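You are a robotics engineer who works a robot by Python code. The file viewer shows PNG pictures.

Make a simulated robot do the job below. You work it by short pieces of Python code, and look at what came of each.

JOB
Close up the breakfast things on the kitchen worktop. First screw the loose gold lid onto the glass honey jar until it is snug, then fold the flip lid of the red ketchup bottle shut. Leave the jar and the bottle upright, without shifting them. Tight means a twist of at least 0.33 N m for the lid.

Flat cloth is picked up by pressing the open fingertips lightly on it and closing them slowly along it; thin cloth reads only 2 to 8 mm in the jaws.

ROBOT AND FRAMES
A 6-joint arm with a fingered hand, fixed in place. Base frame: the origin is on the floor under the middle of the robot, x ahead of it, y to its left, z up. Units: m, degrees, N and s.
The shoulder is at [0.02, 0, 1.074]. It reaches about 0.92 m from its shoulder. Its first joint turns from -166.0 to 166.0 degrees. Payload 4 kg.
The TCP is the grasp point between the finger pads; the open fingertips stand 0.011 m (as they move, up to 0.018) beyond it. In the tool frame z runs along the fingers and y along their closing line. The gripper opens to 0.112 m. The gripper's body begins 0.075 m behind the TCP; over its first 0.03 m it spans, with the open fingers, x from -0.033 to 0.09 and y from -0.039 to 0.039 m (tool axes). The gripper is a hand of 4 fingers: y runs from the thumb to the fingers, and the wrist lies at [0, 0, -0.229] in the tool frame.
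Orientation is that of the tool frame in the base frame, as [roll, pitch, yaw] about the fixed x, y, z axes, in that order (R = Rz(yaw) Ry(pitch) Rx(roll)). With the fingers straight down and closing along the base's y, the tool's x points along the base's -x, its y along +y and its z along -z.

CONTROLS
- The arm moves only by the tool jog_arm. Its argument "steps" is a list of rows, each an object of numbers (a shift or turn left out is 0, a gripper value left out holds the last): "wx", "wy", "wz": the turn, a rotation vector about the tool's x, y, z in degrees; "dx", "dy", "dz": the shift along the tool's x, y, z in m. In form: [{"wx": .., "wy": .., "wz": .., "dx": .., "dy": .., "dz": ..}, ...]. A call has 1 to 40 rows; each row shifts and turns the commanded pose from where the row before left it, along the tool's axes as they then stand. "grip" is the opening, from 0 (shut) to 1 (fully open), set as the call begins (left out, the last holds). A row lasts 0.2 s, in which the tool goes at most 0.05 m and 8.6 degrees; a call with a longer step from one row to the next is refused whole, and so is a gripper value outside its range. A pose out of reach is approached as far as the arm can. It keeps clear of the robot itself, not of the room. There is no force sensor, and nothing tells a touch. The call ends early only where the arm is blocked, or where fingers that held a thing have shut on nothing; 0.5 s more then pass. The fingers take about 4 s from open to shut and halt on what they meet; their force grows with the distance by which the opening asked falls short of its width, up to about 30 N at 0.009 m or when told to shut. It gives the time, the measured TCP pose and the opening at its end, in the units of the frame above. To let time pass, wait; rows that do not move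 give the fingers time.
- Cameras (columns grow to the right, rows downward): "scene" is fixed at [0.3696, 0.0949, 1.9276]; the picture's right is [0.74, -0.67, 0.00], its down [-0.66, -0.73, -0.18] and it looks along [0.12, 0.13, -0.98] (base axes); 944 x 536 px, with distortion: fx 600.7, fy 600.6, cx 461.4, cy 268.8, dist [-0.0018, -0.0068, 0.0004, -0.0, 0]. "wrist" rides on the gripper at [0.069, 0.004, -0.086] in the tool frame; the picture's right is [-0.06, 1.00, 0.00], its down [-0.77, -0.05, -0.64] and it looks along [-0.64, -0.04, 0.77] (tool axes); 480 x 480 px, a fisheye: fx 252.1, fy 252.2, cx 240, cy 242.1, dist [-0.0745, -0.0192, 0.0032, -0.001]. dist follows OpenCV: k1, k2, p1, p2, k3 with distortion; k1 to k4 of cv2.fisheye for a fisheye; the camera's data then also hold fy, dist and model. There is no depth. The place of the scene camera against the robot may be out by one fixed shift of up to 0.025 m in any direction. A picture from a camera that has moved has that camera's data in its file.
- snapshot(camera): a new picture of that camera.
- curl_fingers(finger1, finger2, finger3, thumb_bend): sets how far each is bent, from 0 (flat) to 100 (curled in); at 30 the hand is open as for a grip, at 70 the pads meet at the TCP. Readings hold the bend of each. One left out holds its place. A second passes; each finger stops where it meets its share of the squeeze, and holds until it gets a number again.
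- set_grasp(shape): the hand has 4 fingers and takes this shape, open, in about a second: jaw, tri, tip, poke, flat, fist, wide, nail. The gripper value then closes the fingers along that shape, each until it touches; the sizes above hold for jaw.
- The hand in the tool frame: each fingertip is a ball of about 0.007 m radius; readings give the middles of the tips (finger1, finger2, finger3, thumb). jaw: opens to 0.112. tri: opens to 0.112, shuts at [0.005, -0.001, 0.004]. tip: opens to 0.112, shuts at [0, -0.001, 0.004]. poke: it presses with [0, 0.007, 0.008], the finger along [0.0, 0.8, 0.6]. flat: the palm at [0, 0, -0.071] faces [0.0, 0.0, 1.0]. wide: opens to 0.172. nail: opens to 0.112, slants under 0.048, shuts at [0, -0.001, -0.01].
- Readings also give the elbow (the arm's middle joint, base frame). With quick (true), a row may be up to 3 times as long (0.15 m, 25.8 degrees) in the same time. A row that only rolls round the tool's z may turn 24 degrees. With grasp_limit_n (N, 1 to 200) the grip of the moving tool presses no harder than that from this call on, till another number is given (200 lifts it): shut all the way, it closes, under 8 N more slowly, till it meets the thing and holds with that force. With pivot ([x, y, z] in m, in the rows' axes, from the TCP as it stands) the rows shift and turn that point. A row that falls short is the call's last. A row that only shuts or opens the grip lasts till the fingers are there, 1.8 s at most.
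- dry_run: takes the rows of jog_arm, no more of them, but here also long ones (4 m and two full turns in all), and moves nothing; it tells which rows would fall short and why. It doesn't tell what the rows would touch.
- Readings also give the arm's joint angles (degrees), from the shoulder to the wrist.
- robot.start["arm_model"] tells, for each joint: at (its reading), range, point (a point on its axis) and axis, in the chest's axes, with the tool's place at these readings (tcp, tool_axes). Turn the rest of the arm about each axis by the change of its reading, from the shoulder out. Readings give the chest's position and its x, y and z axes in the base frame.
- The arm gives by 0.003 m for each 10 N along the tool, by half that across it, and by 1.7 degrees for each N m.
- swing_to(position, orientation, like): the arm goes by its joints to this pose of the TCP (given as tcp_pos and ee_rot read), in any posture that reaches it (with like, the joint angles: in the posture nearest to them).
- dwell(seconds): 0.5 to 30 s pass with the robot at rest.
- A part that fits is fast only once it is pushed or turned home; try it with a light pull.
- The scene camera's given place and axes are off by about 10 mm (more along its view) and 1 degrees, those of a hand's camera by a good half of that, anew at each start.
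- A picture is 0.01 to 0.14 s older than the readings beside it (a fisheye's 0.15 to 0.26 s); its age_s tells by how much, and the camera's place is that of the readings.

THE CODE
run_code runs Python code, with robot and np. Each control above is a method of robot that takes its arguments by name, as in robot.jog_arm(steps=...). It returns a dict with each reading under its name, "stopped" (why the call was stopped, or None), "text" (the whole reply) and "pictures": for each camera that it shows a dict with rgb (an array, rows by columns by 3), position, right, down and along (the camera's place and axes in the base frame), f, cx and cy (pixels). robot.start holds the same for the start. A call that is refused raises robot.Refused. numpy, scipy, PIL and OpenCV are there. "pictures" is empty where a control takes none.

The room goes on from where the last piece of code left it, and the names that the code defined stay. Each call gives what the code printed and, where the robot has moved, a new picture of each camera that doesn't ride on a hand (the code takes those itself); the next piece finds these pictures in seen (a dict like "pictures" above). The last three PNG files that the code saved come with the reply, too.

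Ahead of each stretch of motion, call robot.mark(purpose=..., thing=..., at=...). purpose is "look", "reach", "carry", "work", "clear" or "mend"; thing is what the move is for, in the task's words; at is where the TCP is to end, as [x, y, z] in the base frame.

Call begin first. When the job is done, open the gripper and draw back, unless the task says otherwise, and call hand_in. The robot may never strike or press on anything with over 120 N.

Request:
begin()

```text
The code runs in /workdir/runs/start0.
t: 0.0
tcp_pos: [0.3983, -0.0358, 1.2485]
ee_rot: [180.0, 0.0, 180.0]
width: 0.1121
shape: jaw
bend: [30.0, 30.0, 30.0, 30.0]
fingertips: [[0.0202, 0.0621, 0.0046], [-0.0005, 0.0622, 0.0053], [-0.0181, 0.0618, 0.0048], [0.0003, -0.0637, 0.0026]]
joint angles: [5.3, 5.9, 0.0, 87.4, 0.0, 86.8, -95.3]
elbow: [0.0965, -0.0086, 1.457]
chest position: [0.0005, -0.0005, 1.0745]
chest axes: [[1.0, 0.0, 0.0], [0.0, 1.0, 0.0], [0.0, 0.0, 1.0]]
at 0 s; pictures: scene
```

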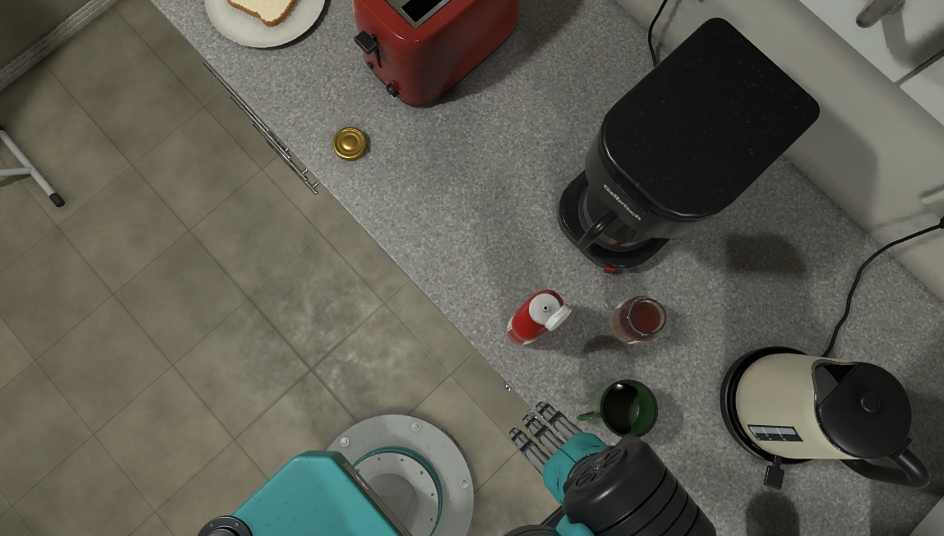

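```python
import cv2
from PIL import Image
s=robot.start
print({k:v for k,v in s.items() if k not in('pictures','text')})
for k,p in s['pictures'].items(): print(k,{a:b for a,b in p.items() if a!='rgb'})
sc=robot.snapshot(camera='scene')['pictures']['scene']
w=robot.snapshot(camera='wrist')['pictures']['wrist']
print({a:b for a,b in w.items() if a!='rgb'})
def crop(p,x0,y0,x1,y1,k,name):
    im=Image.fromarray(p['rgb'] if isinstance(p,dict) else p).crop((x0,y0,x1,y1)).resize((int((x1-x0)*k),int((y1-y0)*k)),Image.BICUBIC); im.save(name)
crop(sc,480,260,700,450,5,'a.png')
crop(sc,310,105,390,185,8,'b.png')
crop(w,0,0,480,480,2,'c.png')
```

```text
{'stopped': None, 't': 0.0, 'tcp_pos': [0.3983, -0.0358, 1.2485], 'ee_rot': [180.0, 0.0, 180.0], 'width': 0.1121, 'shape': 'jaw', 'bend': [30.0, 30.0, 30.0, 30.0], 'fingertips': [[0.0202, 0.0621, 0.0046], [-0.0005, 0.0622, 0.0053], [-0.0181, 0.0618, 0.0048], [0.0003, -0.0637, 0.0026]], 'joint angles': [5.3, 5.9, 0.0, 87.4, 0.0, 86.8, -95.3], 'elbow': [0.0965, -0.0086, 1.457], 'chest position': [0.0005, -0.0005, 1.0745], 'chest axes': [[1.0, 0.0, 0.0], [0.0, 1.0, 0.0], [0.0, 0.0, 1.0]], 'arm_model': {'at': [5.3, 5.88, 0.0, 87.36, -0.01, 86.76, -95.29], 'range': [[-164.0, 164.0], [-84.0, 118.0], [0.0, 0.0], [2.0, 147.0], [-84.0, 84.0], [-115.0, 115.0], [-172.0, 172.0]], 'point': [[0.02, 0.0, -0.1647], [0.02, 0.0, 0.0], [0.0319, -0.0011, 0.1159], [0.0966, -0.0071, 0.3826], [0.3212, -0.028, 0.4072], [0.3984, -0.0351, 0.4028], [0.3984, -0.0351, 0.3328]], 'axis': [[0.0, 0.0, -1.0], [0.0924, 0.9957, 0.0], [0.0, 0.0, 0.0], [0.0924, 0.9957, 0.0], [-0.0563, 0.0052, -0.9984], [0.0923, 0.9957, 0.0], [0.0, 0.0, -1.0]], 'slides': [False, False, False, False, False, False, False], 'tcp': [0.3984, -0.0351, 0.174], 'tool_axes': [[-1.0, 0.0, 0.0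], [0.0, 1.0, 0.0], [0.0, 0.0, -1.0]]}}
scene {'position': array([0.3696, 0.0949, 1.9276]), 'right': array([ 0.7411, -0.6714,  0.    ]), 'down': array([-0.6602, -0.7288, -0.1817]), 'along': array([ 0.122 ,  0.1347, -0.9833]), 'f': 600.7, 'cx': 461.4, 'cy': 268.8, 'fy': 600.6, 'dist': array([-0.0018, -0.0068,  0.0004, -0.    ,  0.    ]), 'model': 'radial', 'age_s': 0.042}
wrist {'position': array([ 0.3285, -0.0306,  1.3336]), 'right': array([ 0.0642,  0.998 , -0.001 ]), 'down': array([ 0.7655, -0.0486,  0.6415]), 'along': array([ 0.6401, -0.042 , -0.7671]), 'f': 252.1, 'cx': 240.0, 'cy': 242.1, 'fy': 252.2, 'dist': array([-0.0745, -0.0192,  0.0032, -0.001 ]), 'model': 'fisheye', 'age_s': 0.187}
{'position': array([ 0.3285, -0.0306,  1.3336]), 'right': array([ 0.0642,  0.998 , -0.001 ]), 'down': array([ 0.7655, -0.0486,  0.6415]), 'along': array([ 0.6401, -0.042 , -0.7671]), 'f': 252.1, 'cx': 240.0, 'cy': 242.1, 'fy': 252.2, 'dist': array([-0.0745, -0.0192,  0.0032, -0.001 ]), 'model': 'fisheye', 'age_s': 0.187}
at 0 s; pictures: a.png, b.png, c.png
```

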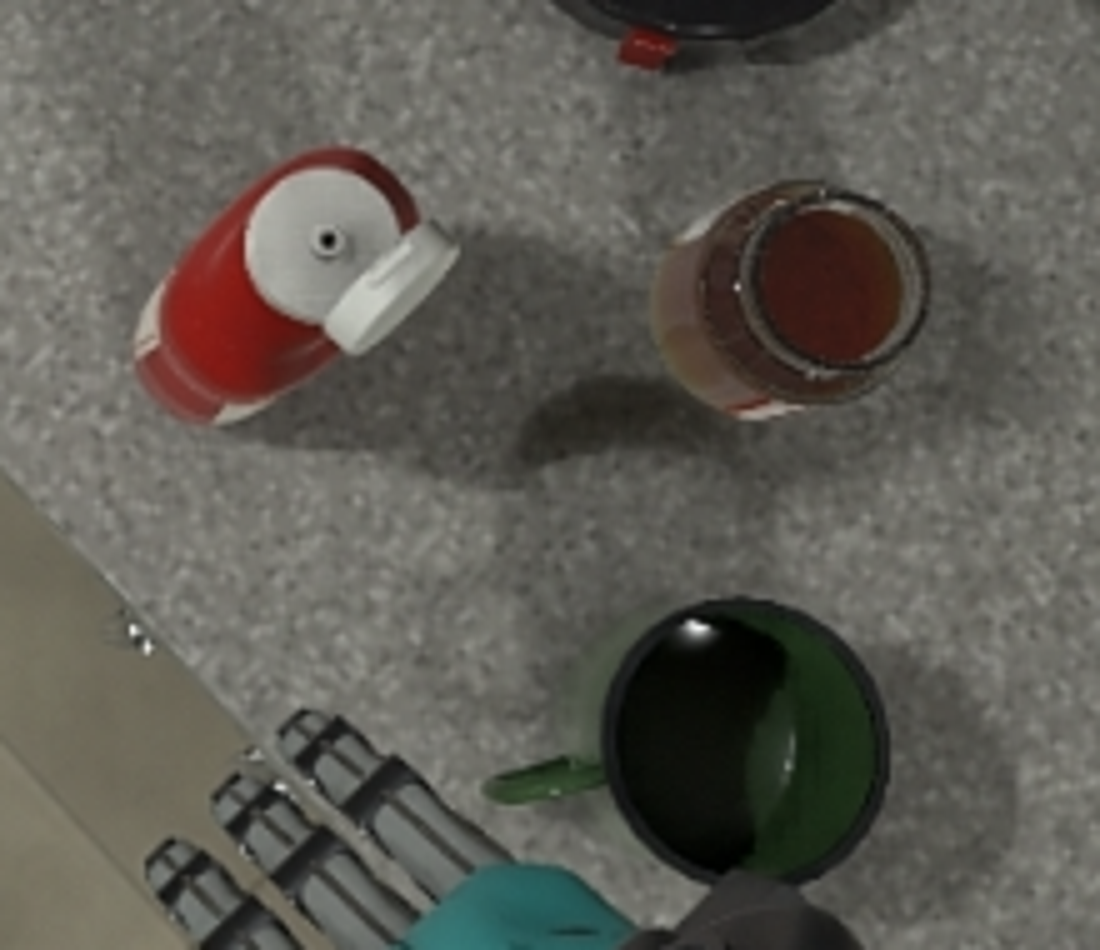

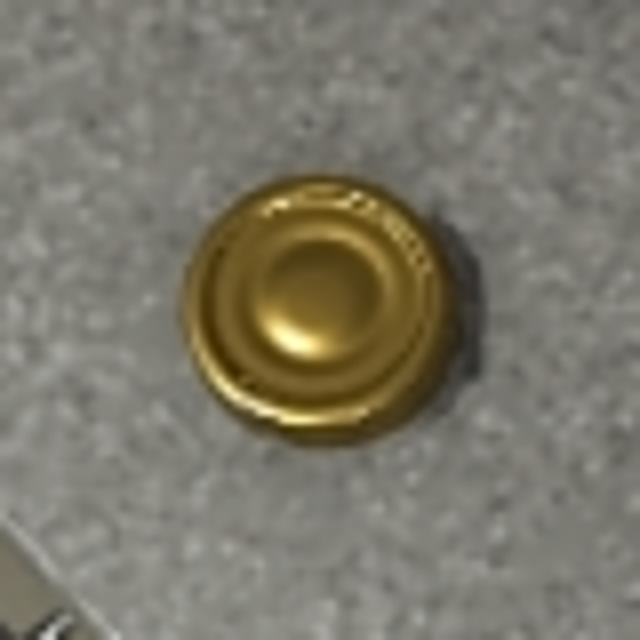

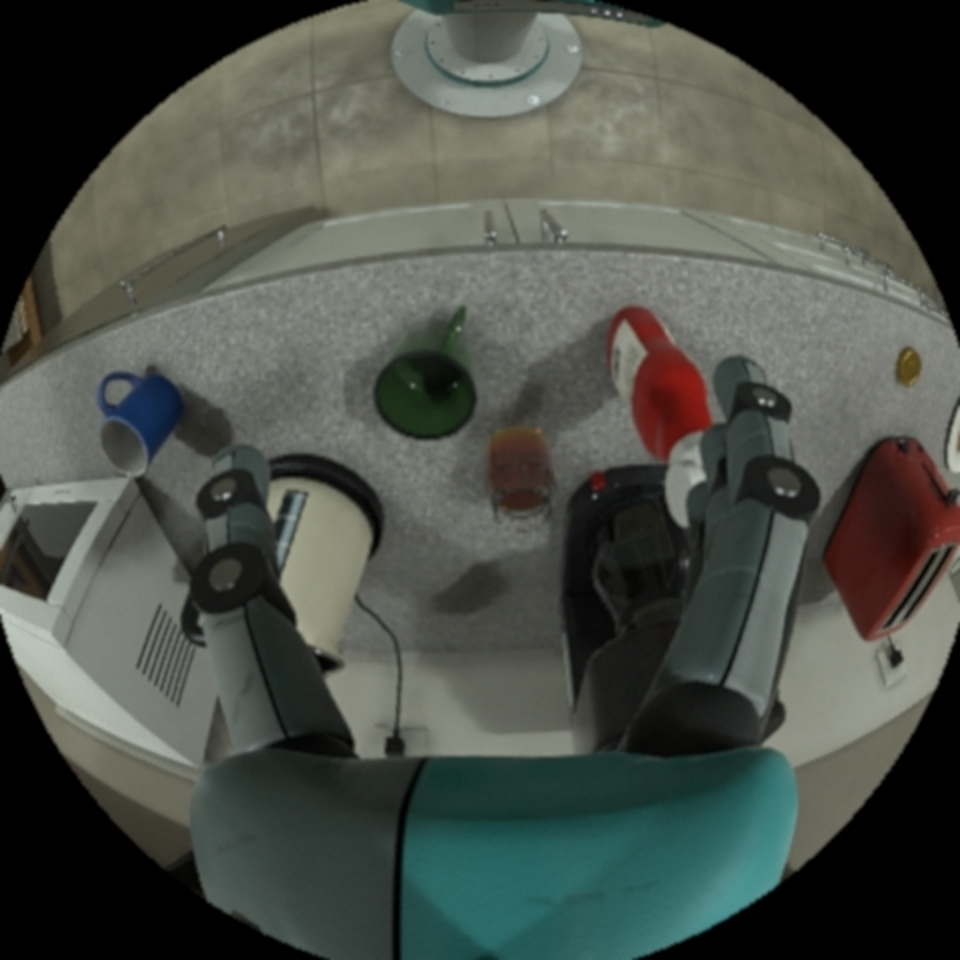

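```python
from scipy.spatial.transform import Rotation as Rot
from scipy.optimize import least_squares
np.set_printoptions(precision=4,suppress=True,linewidth=160)
def Kof(p): return np.array([[p['f'],0,p['cx']],[0,p['fy'],p['cy']],[0,0,1.]])
def Rc(p):
    M=np.array([p['right'],p['down'],p['along']]).T
    u,_,vt=np.linalg.svd(M); return u@vt
def ray(p,uv):
    uv=np.array(uv,float).reshape(-1,1,2)
    if p['model']=='fisheye':
        m=(uv[:,0]-[p['cx'],p['cy']])/[p['f'],p['fy']]
        td=np.linalg.norm(m,axis=1); k=p['dist']; t=td.copy()
        for i in range(30):
            f=t*(1+k[0]*t**2+k[1]*t**4+k[2]*t**6+k[3]*t**8)-td
            df=1+3*k[0]*t**2+5*k[1]*t**4+7*k[2]*t**6+9*k[3]*t**8
            t-=f/df
        d=np.c_[m/np.maximum(td,1e-9)[:,None]*np.sin(t)[:,None],np.cos(t)]
    else:
        n=cv2.undistortPoints(uv,Kof(p),np.array(p['dist']))[:,0]
        d=np.c_[n,np.ones(len(n))]; d/=np.linalg.norm(d,axis=1)[:,None]
    return (d@Rc(p).T).squeeze()
def proj(p,X):
    X=np.array(X,float).reshape(-1,3); c=(X-p['position'])@Rc(p); k=p['dist']
    if p['model']=='fisheye':
        r=np.linalg.norm(c[:,:2],axis=1); t=np.arctan2(r,c[:,2])
        td=t*(1+k[0]*t**2+k[1]*t**4+k[2]*t**6+k[3]*t**8)
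        m=c[:,:2]/np.maximum(r,1e-12)[:,None]*td[:,None]
        return (m*[p['f'],p['fy']]+[p['cx'],p['cy']]).squeeze()
    return cv2.projectPoints(c,np.zeros(3),np.zeros(3),Kof(p),np.array(k))[0][:,0].squeeze()
def onz(p,uv,z):
    d=ray(p,uv); d=d.reshape(-1,3); return (p['position']+d*((z-p['position'][2])/d[:,2])[:,None]).squeeze()
def tri(obs):
    A=np.zeros((3,3));b=np.zeros(3)
    for p,uv in obs:
        d=ray(p,uv);M=np.eye(3)-np.outer(d,d);A+=M;b+=M@p['position']
    X=np.linalg.solve(A,b)
    return X,[float(np.linalg.norm(np.cross(ray(p,uv),X-p['position']))) for p,uv in obs]
w0=w;sc0=sc
print('lid',tri([(sc,(349.5,143)),(w,(454,183))]))
print('mug rim',tri([(sc,(629,408)),(w,(212.5,197))]))
print('jar rim',tri([(sc,(647.3,316)),(w,(260.5,250))]))
print('red switch',tri([(sc,(609.3,269.5)),(w,(298.7,240.3))]))
print('handle end',tri([(sc,(507.5,387)),(w,(280.5,117))]))
for z in(0.85,0.9,0.92,0.95):
    print(z,onz(sc,[(349.5,143),(160,10),(320,184),(480,353),(520,396)],z), onz(w,[(240,122),(340,124),(440,150),(100,146)],z))
crop(w,170,140,380,290,5,'c.png')
crop(w,400,140,480,240,8,'b.png')
```

```text
lid (array([0.5064, 0.5373, 0.9098]), [0.005452768033908356, 0.005452768033908282])
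mug rim (array([ 0.5308, -0.0996,  0.9764]), [0.010831212252369524, 0.010831212252369622])
jar rim (array([ 0.6518, -0.0207,  0.9775]), [0.008864913549866602, 0.008864913549866663])
red switch (array([0.676 , 0.0681, 0.9251]), [0.006072554217440802, 0.006072554217440615])
handle end (array([0.418 , 0.0345, 0.8863]), [0.00196113636905911, 0.0019611363690590013])
0.85 [[0.509  0.5652 0.85  ]
 [0.4107 1.0325 0.85  ]
 [0.4155 0.5402 0.85  ]
 [0.4256 0.1074 0.85  ]
 [0.4271 0.0051 0.85  ]] [[ 0.432  -0.0378  0.85  ]
 [ 0.4317  0.1667  0.85  ]
 [ 0.4441  0.5003  0.85  ]
 [ 0.4315 -0.3527  0.85  ]]
0.9 [[0.5025 0.5433 0.9   ]
 [0.4088 0.989  0.9   ]
 [0.4133 0.5195 0.9   ]
 [0.423  0.1069 0.9   ]
 [0.4244 0.0093 0.9   ]] [[ 0.4213 -0.037   0.9   ]
 [ 0.421   0.1463  0.9   ]
 [ 0.4322  0.4454  0.9   ]
 [ 0.4209 -0.3194  0.9   ]]
0.92 [[0.4999 0.5346 0.92  ]
 [0.4081 0.9716 0.92  ]
 [0.4125 0.5112 0.92  ]
 [0.4219 0.1066 0.92  ]
 [0.4233 0.011  0.92  ]] [[ 0.417  -0.0367  0.92  ]
 [ 0.4167  0.1381  0.92  ]
 [ 0.4274  0.4234  0.92  ]
 [ 0.4166 -0.3061  0.92  ]]
0.95 [[0.496  0.5215 0.95  ]
 [0.4069 0.9455 0.95  ]
 [0.4112 0.4988 0.95  ]
 [0.4204 0.1063 0.95  ]
 [0.4217 0.0135 0.95  ]] [[ 0.4106 -0.0363  0.95  ]
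 [ 0.4103  0.1259  0.95  ]
 [ 0.4202  0.3905  0.95  ]
 [ 0.4102 -0.2861  0.95  ]]
at 0 s; pictures: c.png, b.png
```

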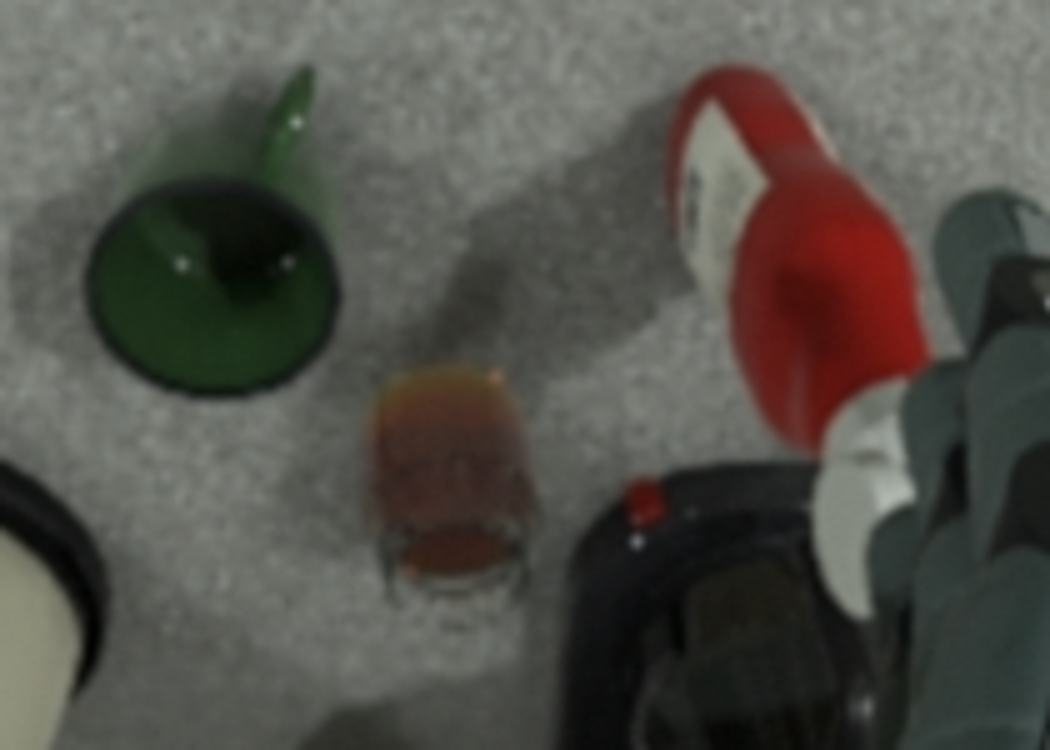

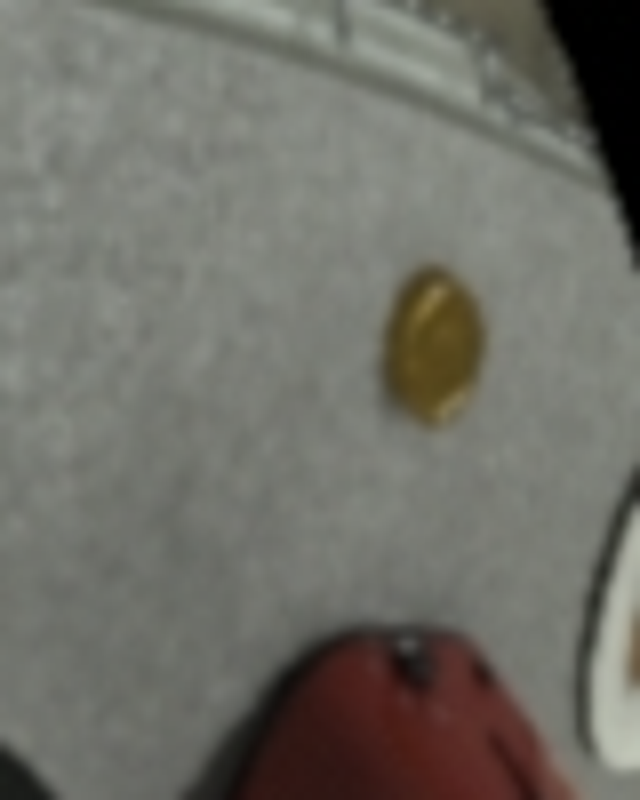

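```python
def bright(p,g=0.55): return (255*(p['rgb']/255.)**g).astype(np.uint8)
crop(bright(sc),540,0,840,300,3.3,'a.png')
crop(bright(w),260,200,420,400,5,'b.png')
for z in(1.15,1.2,1.25):
    print(z,'\n',onz(sc,[(722,16),(822,108),(718,213),(690,219),(650,208),(615,170),(603,125)],z))
print('base',onz(sc,[(660,255),(630,268),(600,264),(570,238),(558,205)],0.925))
for z in(1.05,1.08,1.1,1.12): print('nozzle',onz(sc,(545.6,308),z))
print(onz(w,[(317,153),(304,175)],0.9))
print(onz(sc,[(512,340),(507,332),(520,345)],0.9))
```

```text
1.15 
 [[0.9894 0.2238 1.15  ]
 [0.9896 0.0337 1.15  ]
 [0.7721 0.0269 1.15  ]
 [0.7382 0.0464 1.15  ]
 [0.7094 0.093  1.15  ]
 [0.7123 0.1625 1.15  ]
 [0.746  0.2198 1.15  ]]
1.2 
 [[0.9495 0.2155 1.2   ]
 [0.9498 0.0376 1.2   ]
 [0.7462 0.0313 1.2   ]
 [0.7145 0.0495 1.2   ]
 [0.6875 0.0931 1.2   ]
 [0.6903 0.1582 1.2   ]
 [0.7218 0.2118 1.2   ]]
1.25 
 [[0.9097 0.2072 1.25  ]
 [0.9099 0.0416 1.25  ]
 [0.7203 0.0357 1.25  ]
 [0.6908 0.0526 1.25  ]
 [0.6657 0.0932 1.25  ]
 [0.6683 0.1538 1.25  ]
 [0.6976 0.2037 1.25  ]]
base [[0.761  0.0226 0.925 ]
 [0.7071 0.0411 0.925 ]
 [0.6742 0.0802 0.925 ]
 [0.668  0.1471 0.925 ]
 [0.6934 0.2032 0.925 ]]
nozzle [0.5308 0.0887 1.05  ]
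nozzle [0.5253 0.089  1.08  ]
nozzle [0.5216 0.0891 1.1   ]
nozzle [0.5179 0.0892 1.12  ]
[[0.4835 0.1028 0.9   ]
 [0.5304 0.0793 0.9   ]]
[[0.4782 0.0865 0.9   ]
 [0.4811 0.1021 0.9   ]
 [0.4825 0.0711 0.9   ]]
at 0 s; pictures: a.png, b.png
```

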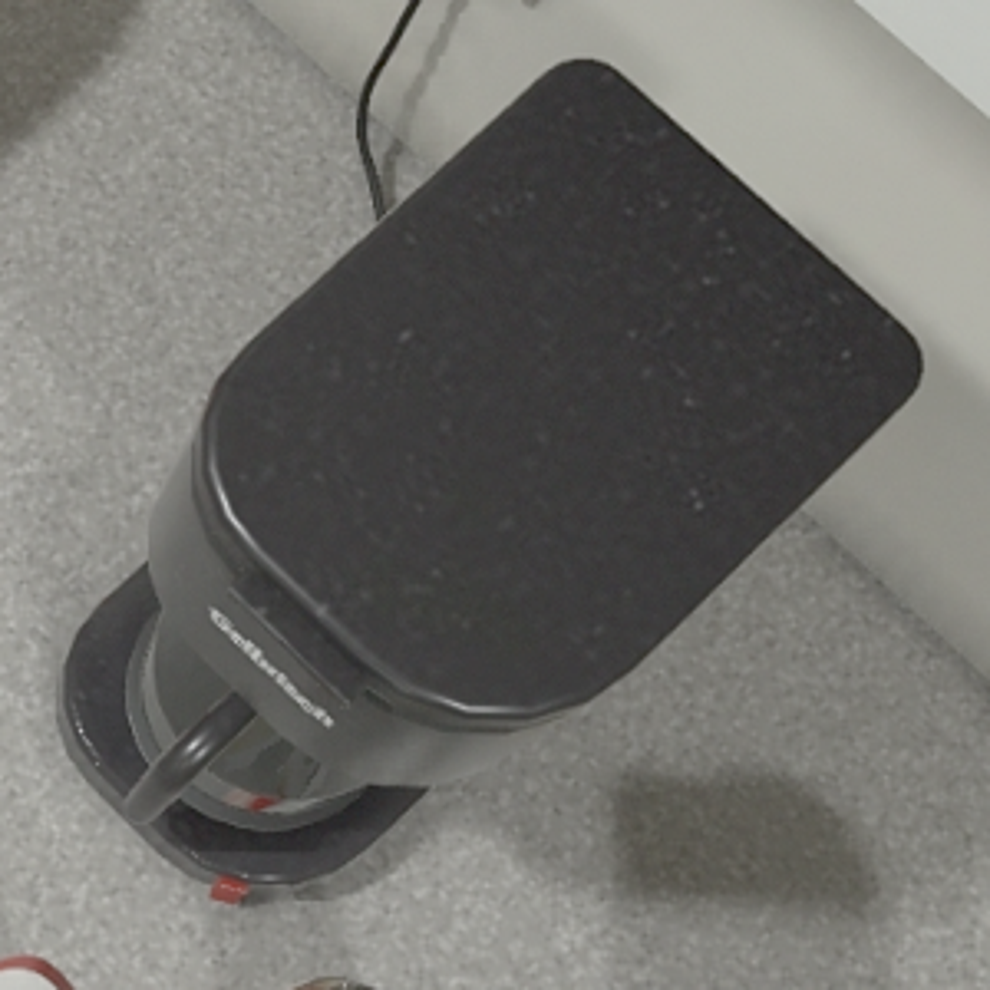

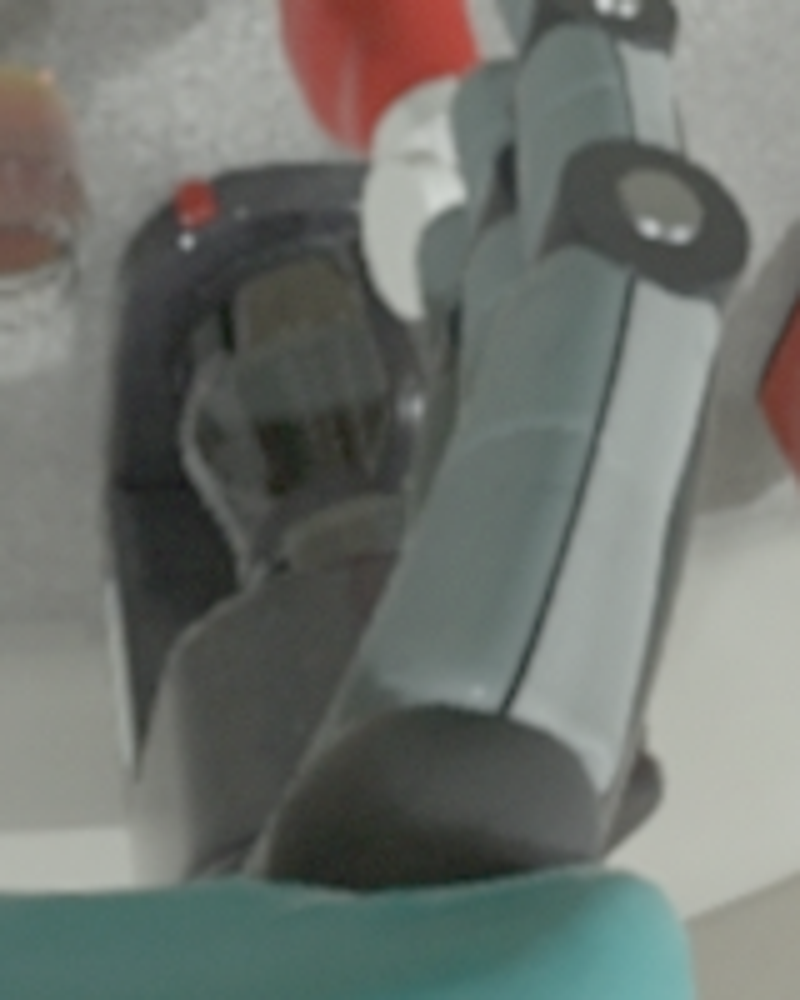

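```python
def Rdown(az):  # fingers down, tool x (camera side) at base azimuth az
    a=np.radians(az); x=np.array([np.cos(a),np.sin(a),0]); z=np.array([0,0,-1.]); return np.c_[x,np.cross(z,x),z]
def Rm(r): return Rot.from_euler('xyz',r['ee_rot'],degrees=True).as_matrix()
def azof(R): return np.degrees(np.arctan2(R[1,0],R[0,0]))%360
cmd={'p':np.array([0.3984,-0.0351,1.248]),'R':Rdown(180)}
log=[];views=[dict(w=w0,r=robot.start,sc=sc0)]
def rows_from(poses):
    p,R=cmd['p'],cmd['R'];rows=[]
    for q,Q in poses:
        d=R.T@(q-p);wv=Rot.from_matrix(R.T@Q).as_rotvec(degrees=True)
        rows.append(dict(dx=float(d[0]),dy=float(d[1]),dz=float(d[2]),wx=float(wv[0]),wy=float(wv[1]),wz=float(wv[2])));p,R=q,Q
    return rows
def path(pts,R1=None,v=0.04,wmax=7.5,nmin=2):
    from scipy.interpolate import PchipInterpolator as PI
    R0=cmd['R'];R1=R0 if R1 is None else R1
    P=np.vstack([cmd['p'],np.array(pts,float).reshape(-1,3)]);L=np.r_[0,np.cumsum(np.linalg.norm(np.diff(P,axis=0),axis=1)+1e-9)]
    f=PI(L/L[-1],P);rv=Rot.from_matrix(R0.T@R1).as_rotvec()
    n=int(max(nmin,np.ceil(1.3*L[-1]/v),np.ceil(1.3*np.degrees(np.linalg.norm(rv))/wmax)))
    t=np.arange(1,n+1)/n;s=0.5*t+0.5*(0.5-0.5*np.cos(np.pi*t))
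    return [(f(u),R0@Rot.from_rotvec(rv*u).as_matrix()) for u in s]
def show(r):
    R=Rm(r);e=Rot.from_matrix(cmd['R'].T@R).as_rotvec(degrees=True)
    print('t',r['t'],'stopped',r['stopped'],'tcp',r['tcp_pos'],r['ee_rot'],'az %.1f'%azof(R),'err mm',(np.array(r['tcp_pos'])-cmd['p'])*1000,'rot err',e.round(2),'w',r['width'],'\n bend',r['bend'],'tips',r['fingertips'],'\n J',r['joint angles'])
def run(poses,**kw):
    r=robot.jog_arm(steps=rows_from(poses),**kw);cmd['p'],cmd['R']=np.array(poses[-1][0]),poses[-1][1];log.append((dict(cmd),r));show(r)
    if r['stopped']: print(r['text'])
    return r
def look():
    r=robot.snapshot(camera='wrist');v=dict(w=r['pictures']['wrist'],r=r if 'tcp_pos' in r else log[-1][1],sc=robot.snapshot(camera='scene')['pictures']['scene'],cmd=dict(cmd));views.append(v);return v
robot.mark(purpose='reach',thing='gold lid',at=[0.505,0.537,0.92])
r=run(path([[0.42,0.11,1.225]],Rdown(180)))
print(r['pictures'].keys())
v=look();crop(v['w'],0,0,480,480,2,'c.png')
```

```text
t 1.5 stopped None tcp [0.4195, 0.1106, 1.2252] [-179.9, 0.0, 179.9] az 179.9 err mm [-0.5  0.6  0.2] rot err [0.1 0.  0.1] w 0.1121 
 bend [30.0, 30.0, 30.0, 30.0] tips [[0.0202, 0.0621, 0.0046], [-0.0005, 0.0622, 0.0053], [-0.0181, 0.0618, 0.0048], [0.0003, -0.0637, 0.0026]] 
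 J [-15.6, 11.1, 0.0, 84.9, 0.7, 84.1, -75.1]
dict_keys([])
at 2 s; pictures: scene, c.png
```

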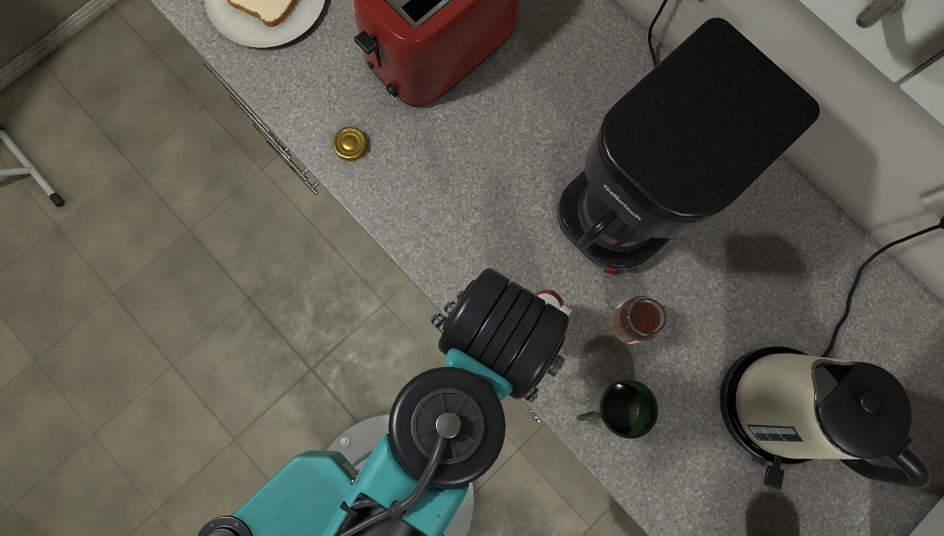

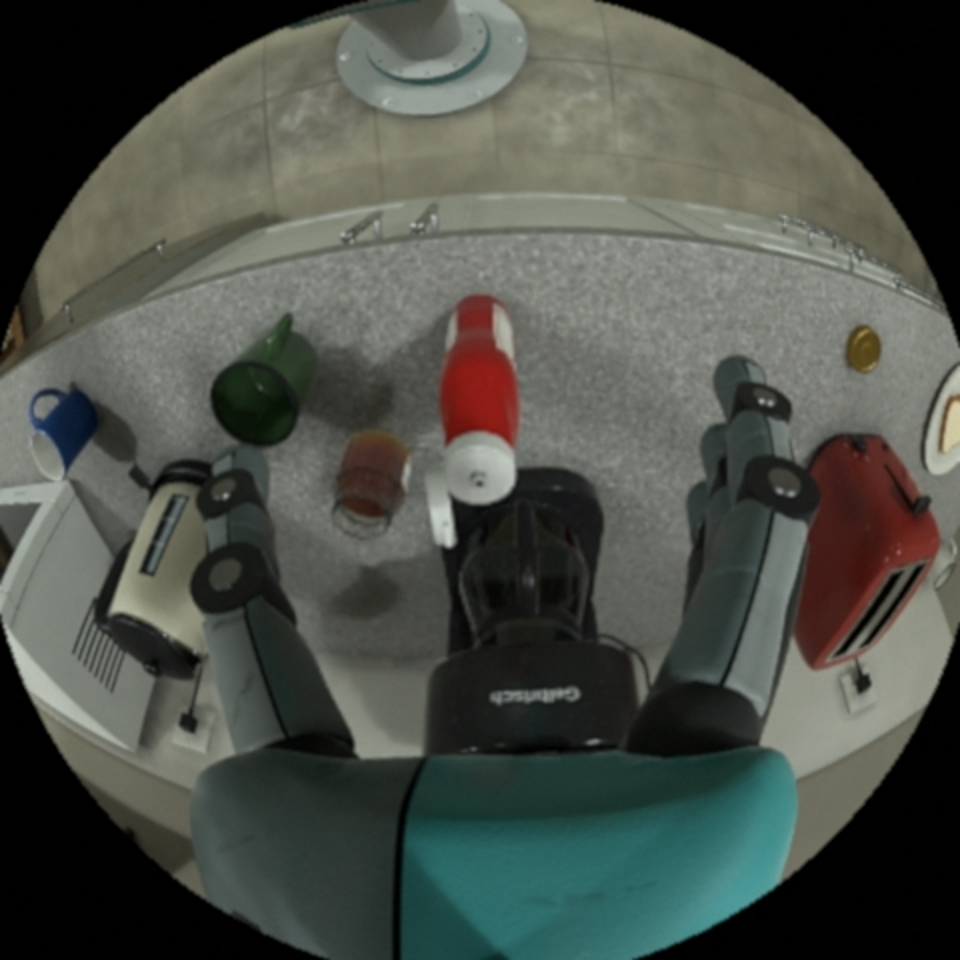

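```python
a=robot.snapshot(camera='wrist');print(a.keys(),a.get('t'))
b=robot.snapshot(camera='wrist')
print(np.abs(a['pictures']['wrist']['rgb'].astype(int)-b['pictures']['wrist']['rgb']).mean(),np.abs(a['pictures']['wrist']['rgb'].astype(int)-v['w']['rgb']).mean())
crop(v['w'],150,130,300,290,6,'a.png')
r=run(path([[0.45,0.28,1.17],[0.48,0.44,1.09]],Rdown(215)))
v=look();crop(v['w'],0,0,480,480,2,'c.png')
```

```text
dict_keys(['stopped', 'text', 'taken', 'pictures']) None
0.8829716435185185 0.8394198495370371
t 4.5 stopped None tcp [0.4783, 0.4403, 1.089] [-180.0, -0.1, -145.0] az 215.0 err mm [-1.7  0.3 -1. ] rot err [0.  0.1 0. ] w 0.1121 
 bend [30.0, 30.0, 30.0, 30.0] tips [[0.0202, 0.0621, 0.0046], [-0.0005, 0.0622, 0.0053], [-0.0181, 0.0618, 0.0048], [0.0003, -0.0637, 0.0026]] 
 J [-43.8, 53.9, 0.0, 34.9, -0.7, 91.4, -80.4]
at 4 s; pictures: scene, a.png, c.png
```

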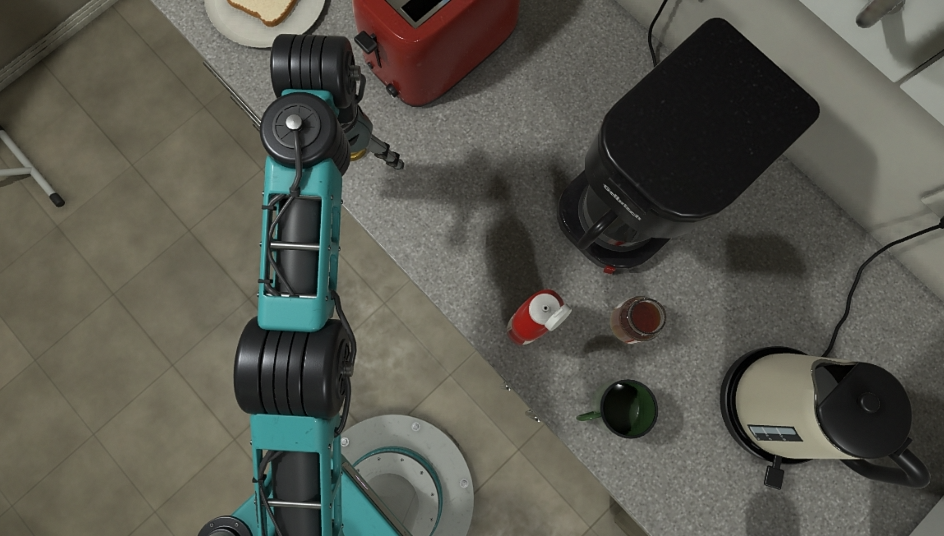

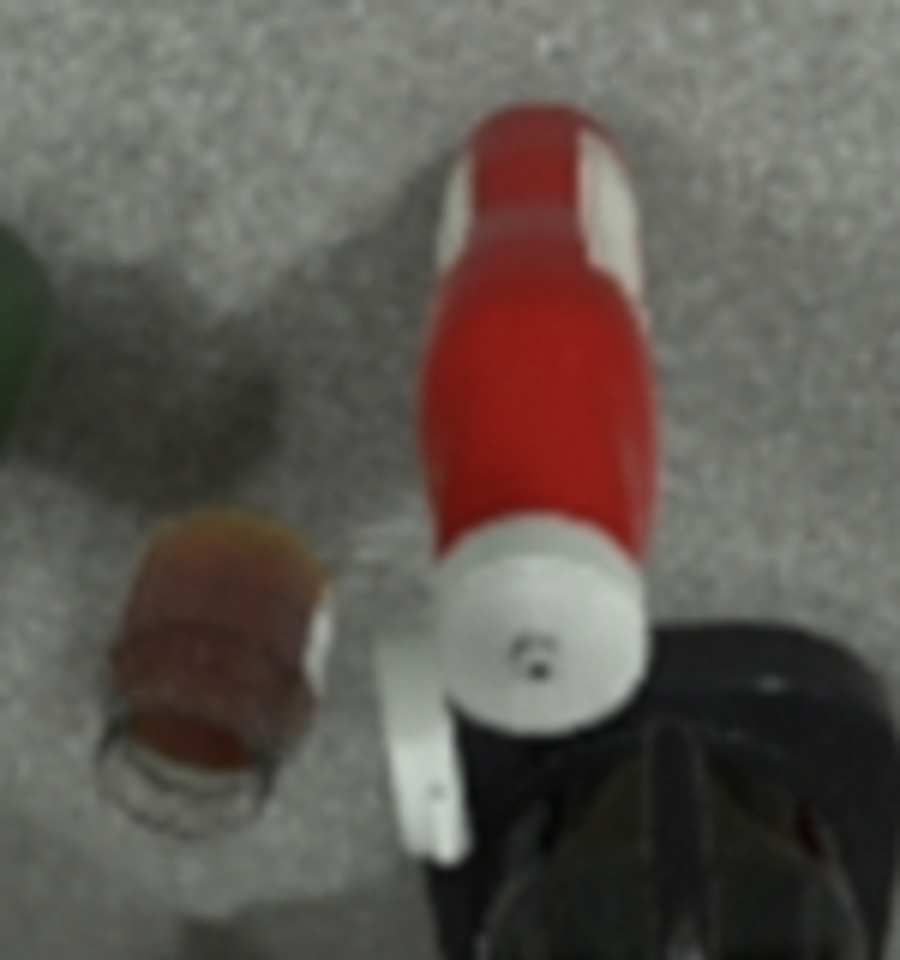

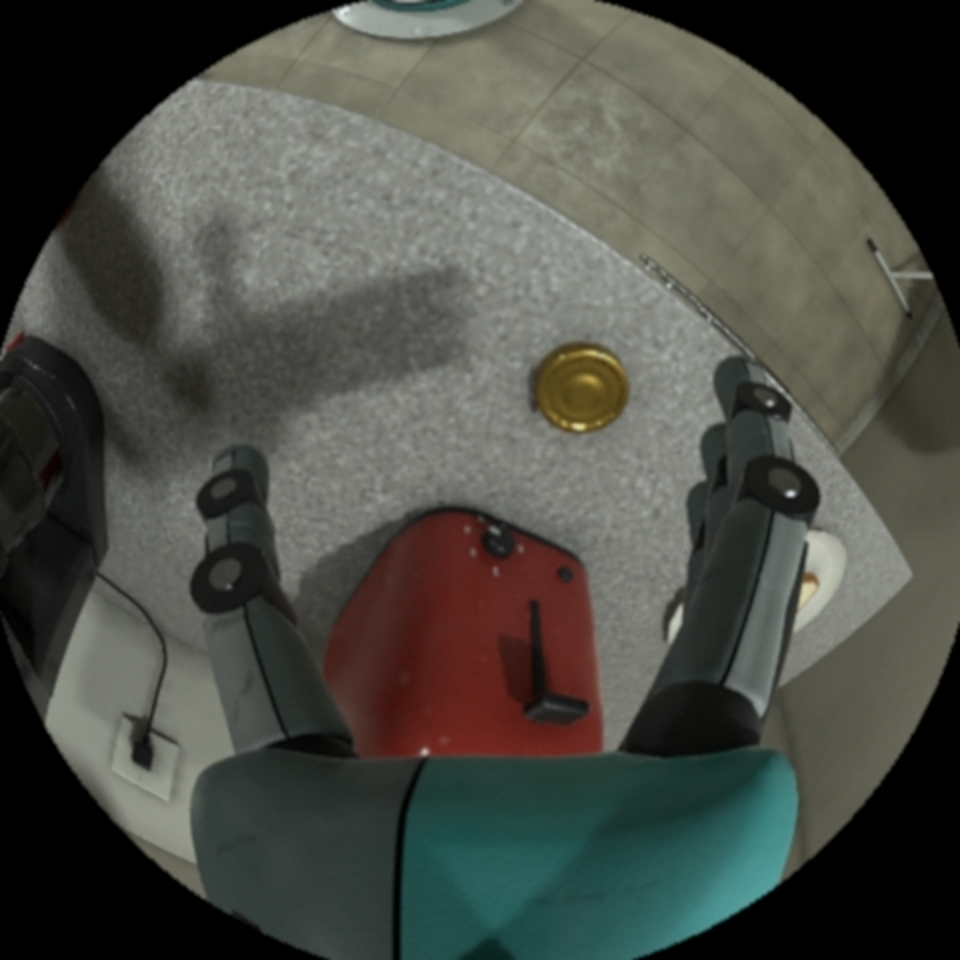

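```python
w1=views[1]['w'];w2=views[2]['w']
def gold(p):
    a=p['rgb'].astype(float);m=((a[...,0]-a[...,2])/(a[...,0]+a[...,2]+1)>0.3)&(a[...,1]>0.68*a[...,0])&(a[...,0]>35)
    return m
def goldc(p,uv):
    m=gold(p).astype(np.uint8);m=cv2.morphologyEx(m,cv2.MORPH_CLOSE,np.ones((5,5)));n,l,st,c=cv2.connectedComponentsWithStats(m);i=l[int(uv[1]),int(uv[0])];return c[i],st[i]
o=[(w0,goldc(w0,(454,183))[0]),(w1,goldc(w1,(432,174))[0]),(w2,goldc(w2,(291,194))[0])]
print([x[1] for x in o]);print(tri(o))
print('nozzle',tri([(w1,(239.7,241.2)),(sc0,(545.6,308))]))
print('toaster',onz(w2,[(222,254),(290,278)],0.9))
print(robot.dry_run(steps=rows_from([(np.array([0.505,0.537,0.98]),Rdown(228)),(np.array([0.505,0.537,0.92]),Rdown(228))]))['text'])
```

```text
[array([453.5714, 182.9214]), array([431.1515, 173.8447]), array([290.0734, 193.4764])]
(array([0.5102, 0.5287, 0.9143]), [0.0011229135418291643, 0.0013747646748963702, 0.0006580770773450988])
nozzle (array([0.5215, 0.0963, 1.1036]), [0.007242383177054937, 0.007242383177054939])
toaster [[0.6494 0.5119 0.9   ]
 [0.639  0.6333 0.9   ]]
would fall short: row 1, 2 (row 1: the arm is stretched; short by 0.103 m and 9.0 degrees; no clear posture reaches the last pose from here; it does with the tool turned by [22.0, -20.0, 0.0] degrees about the base axes)
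fingertips at the last pose, as now bent (base frame): [[0.446, 0.564, 0.915], [0.459, 0.578, 0.915], [0.472, 0.592, 0.915], [0.553, 0.494, 0.917]]
at 4 s; pictures: scene
```

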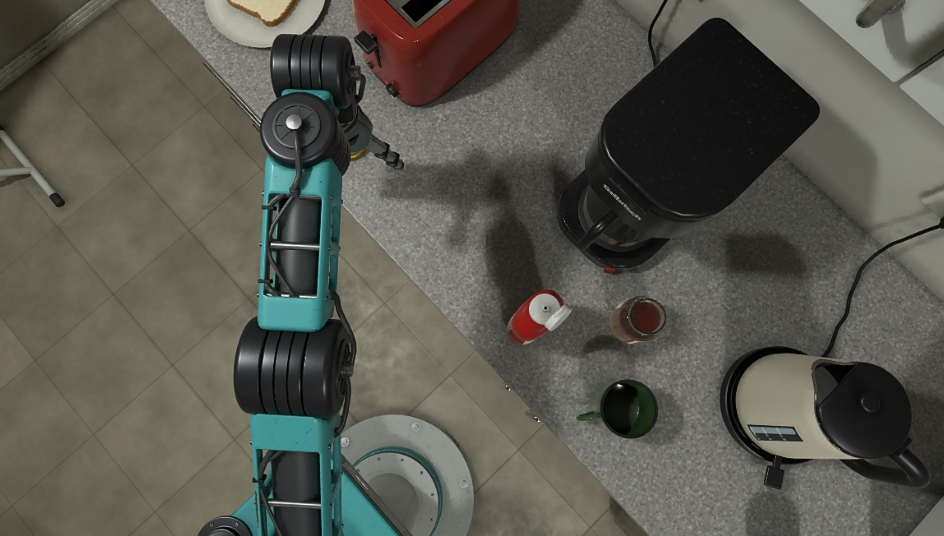

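```python
def Rt(az,tilt,dirdeg):  # fingers lean toward base azimuth dirdeg
    d=np.radians(dirdeg);ax=np.array([np.sin(d),-np.cos(d),0]);return Rot.from_rotvec(ax*np.radians(tilt)).as_matrix()@Rdown(az)
u=np.array([np.cos(np.radians(47.2)),np.sin(np.radians(47.2)),0]);S=np.array([0.02,0,0])
for rad,t in[(0.67,0),(0.68,0),(0.685,0),(0.69,0),(0.721,8),(0.721,9),(0.721,10),(0.721,12),(0.721,14)]:
    print(rad,t,robot.dry_run(steps=rows_from([(S+u*rad+[0,0,0.92],Rt(180,t,47.2))]))['text'].split('\n')[0][:150])
def ortho(p,z,x0=0.40,x1=1.0,y0=-0.35,y1=0.8,res=0.001):
    xs=np.arange(x0,x1,res);ys=np.arange(y0,y1,res);Y,X=np.meshgrid(ys,xs)
    uv=proj(p,np.c_[X.ravel(),Y.ravel(),np.full(X.size,z)]).reshape(X.shape+(2,)).astype(np.float32)
    return cv2.remap(p['rgb'],uv[...,0],uv[...,1],cv2.INTER_CUBIC)
O=[ortho(p,0.9) for p in(sc0,w0,w1,w2)]
Image.fromarray(np.vstack([np.hstack(O[:2]),np.hstack(O[2:])])).save('a.png')
```

```text
0.67 0 every row is in reach
0.68 0 every row is in reach
0.685 0 every row is in reach
0.69 0 every row is in reach
0.721 8 every row is in reach
0.721 9 every row is in reach
0.721 10 every row is in reach
0.721 12 every row is in reach
0.721 14 every row is in reach
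at 4 s; pictures: scene
```

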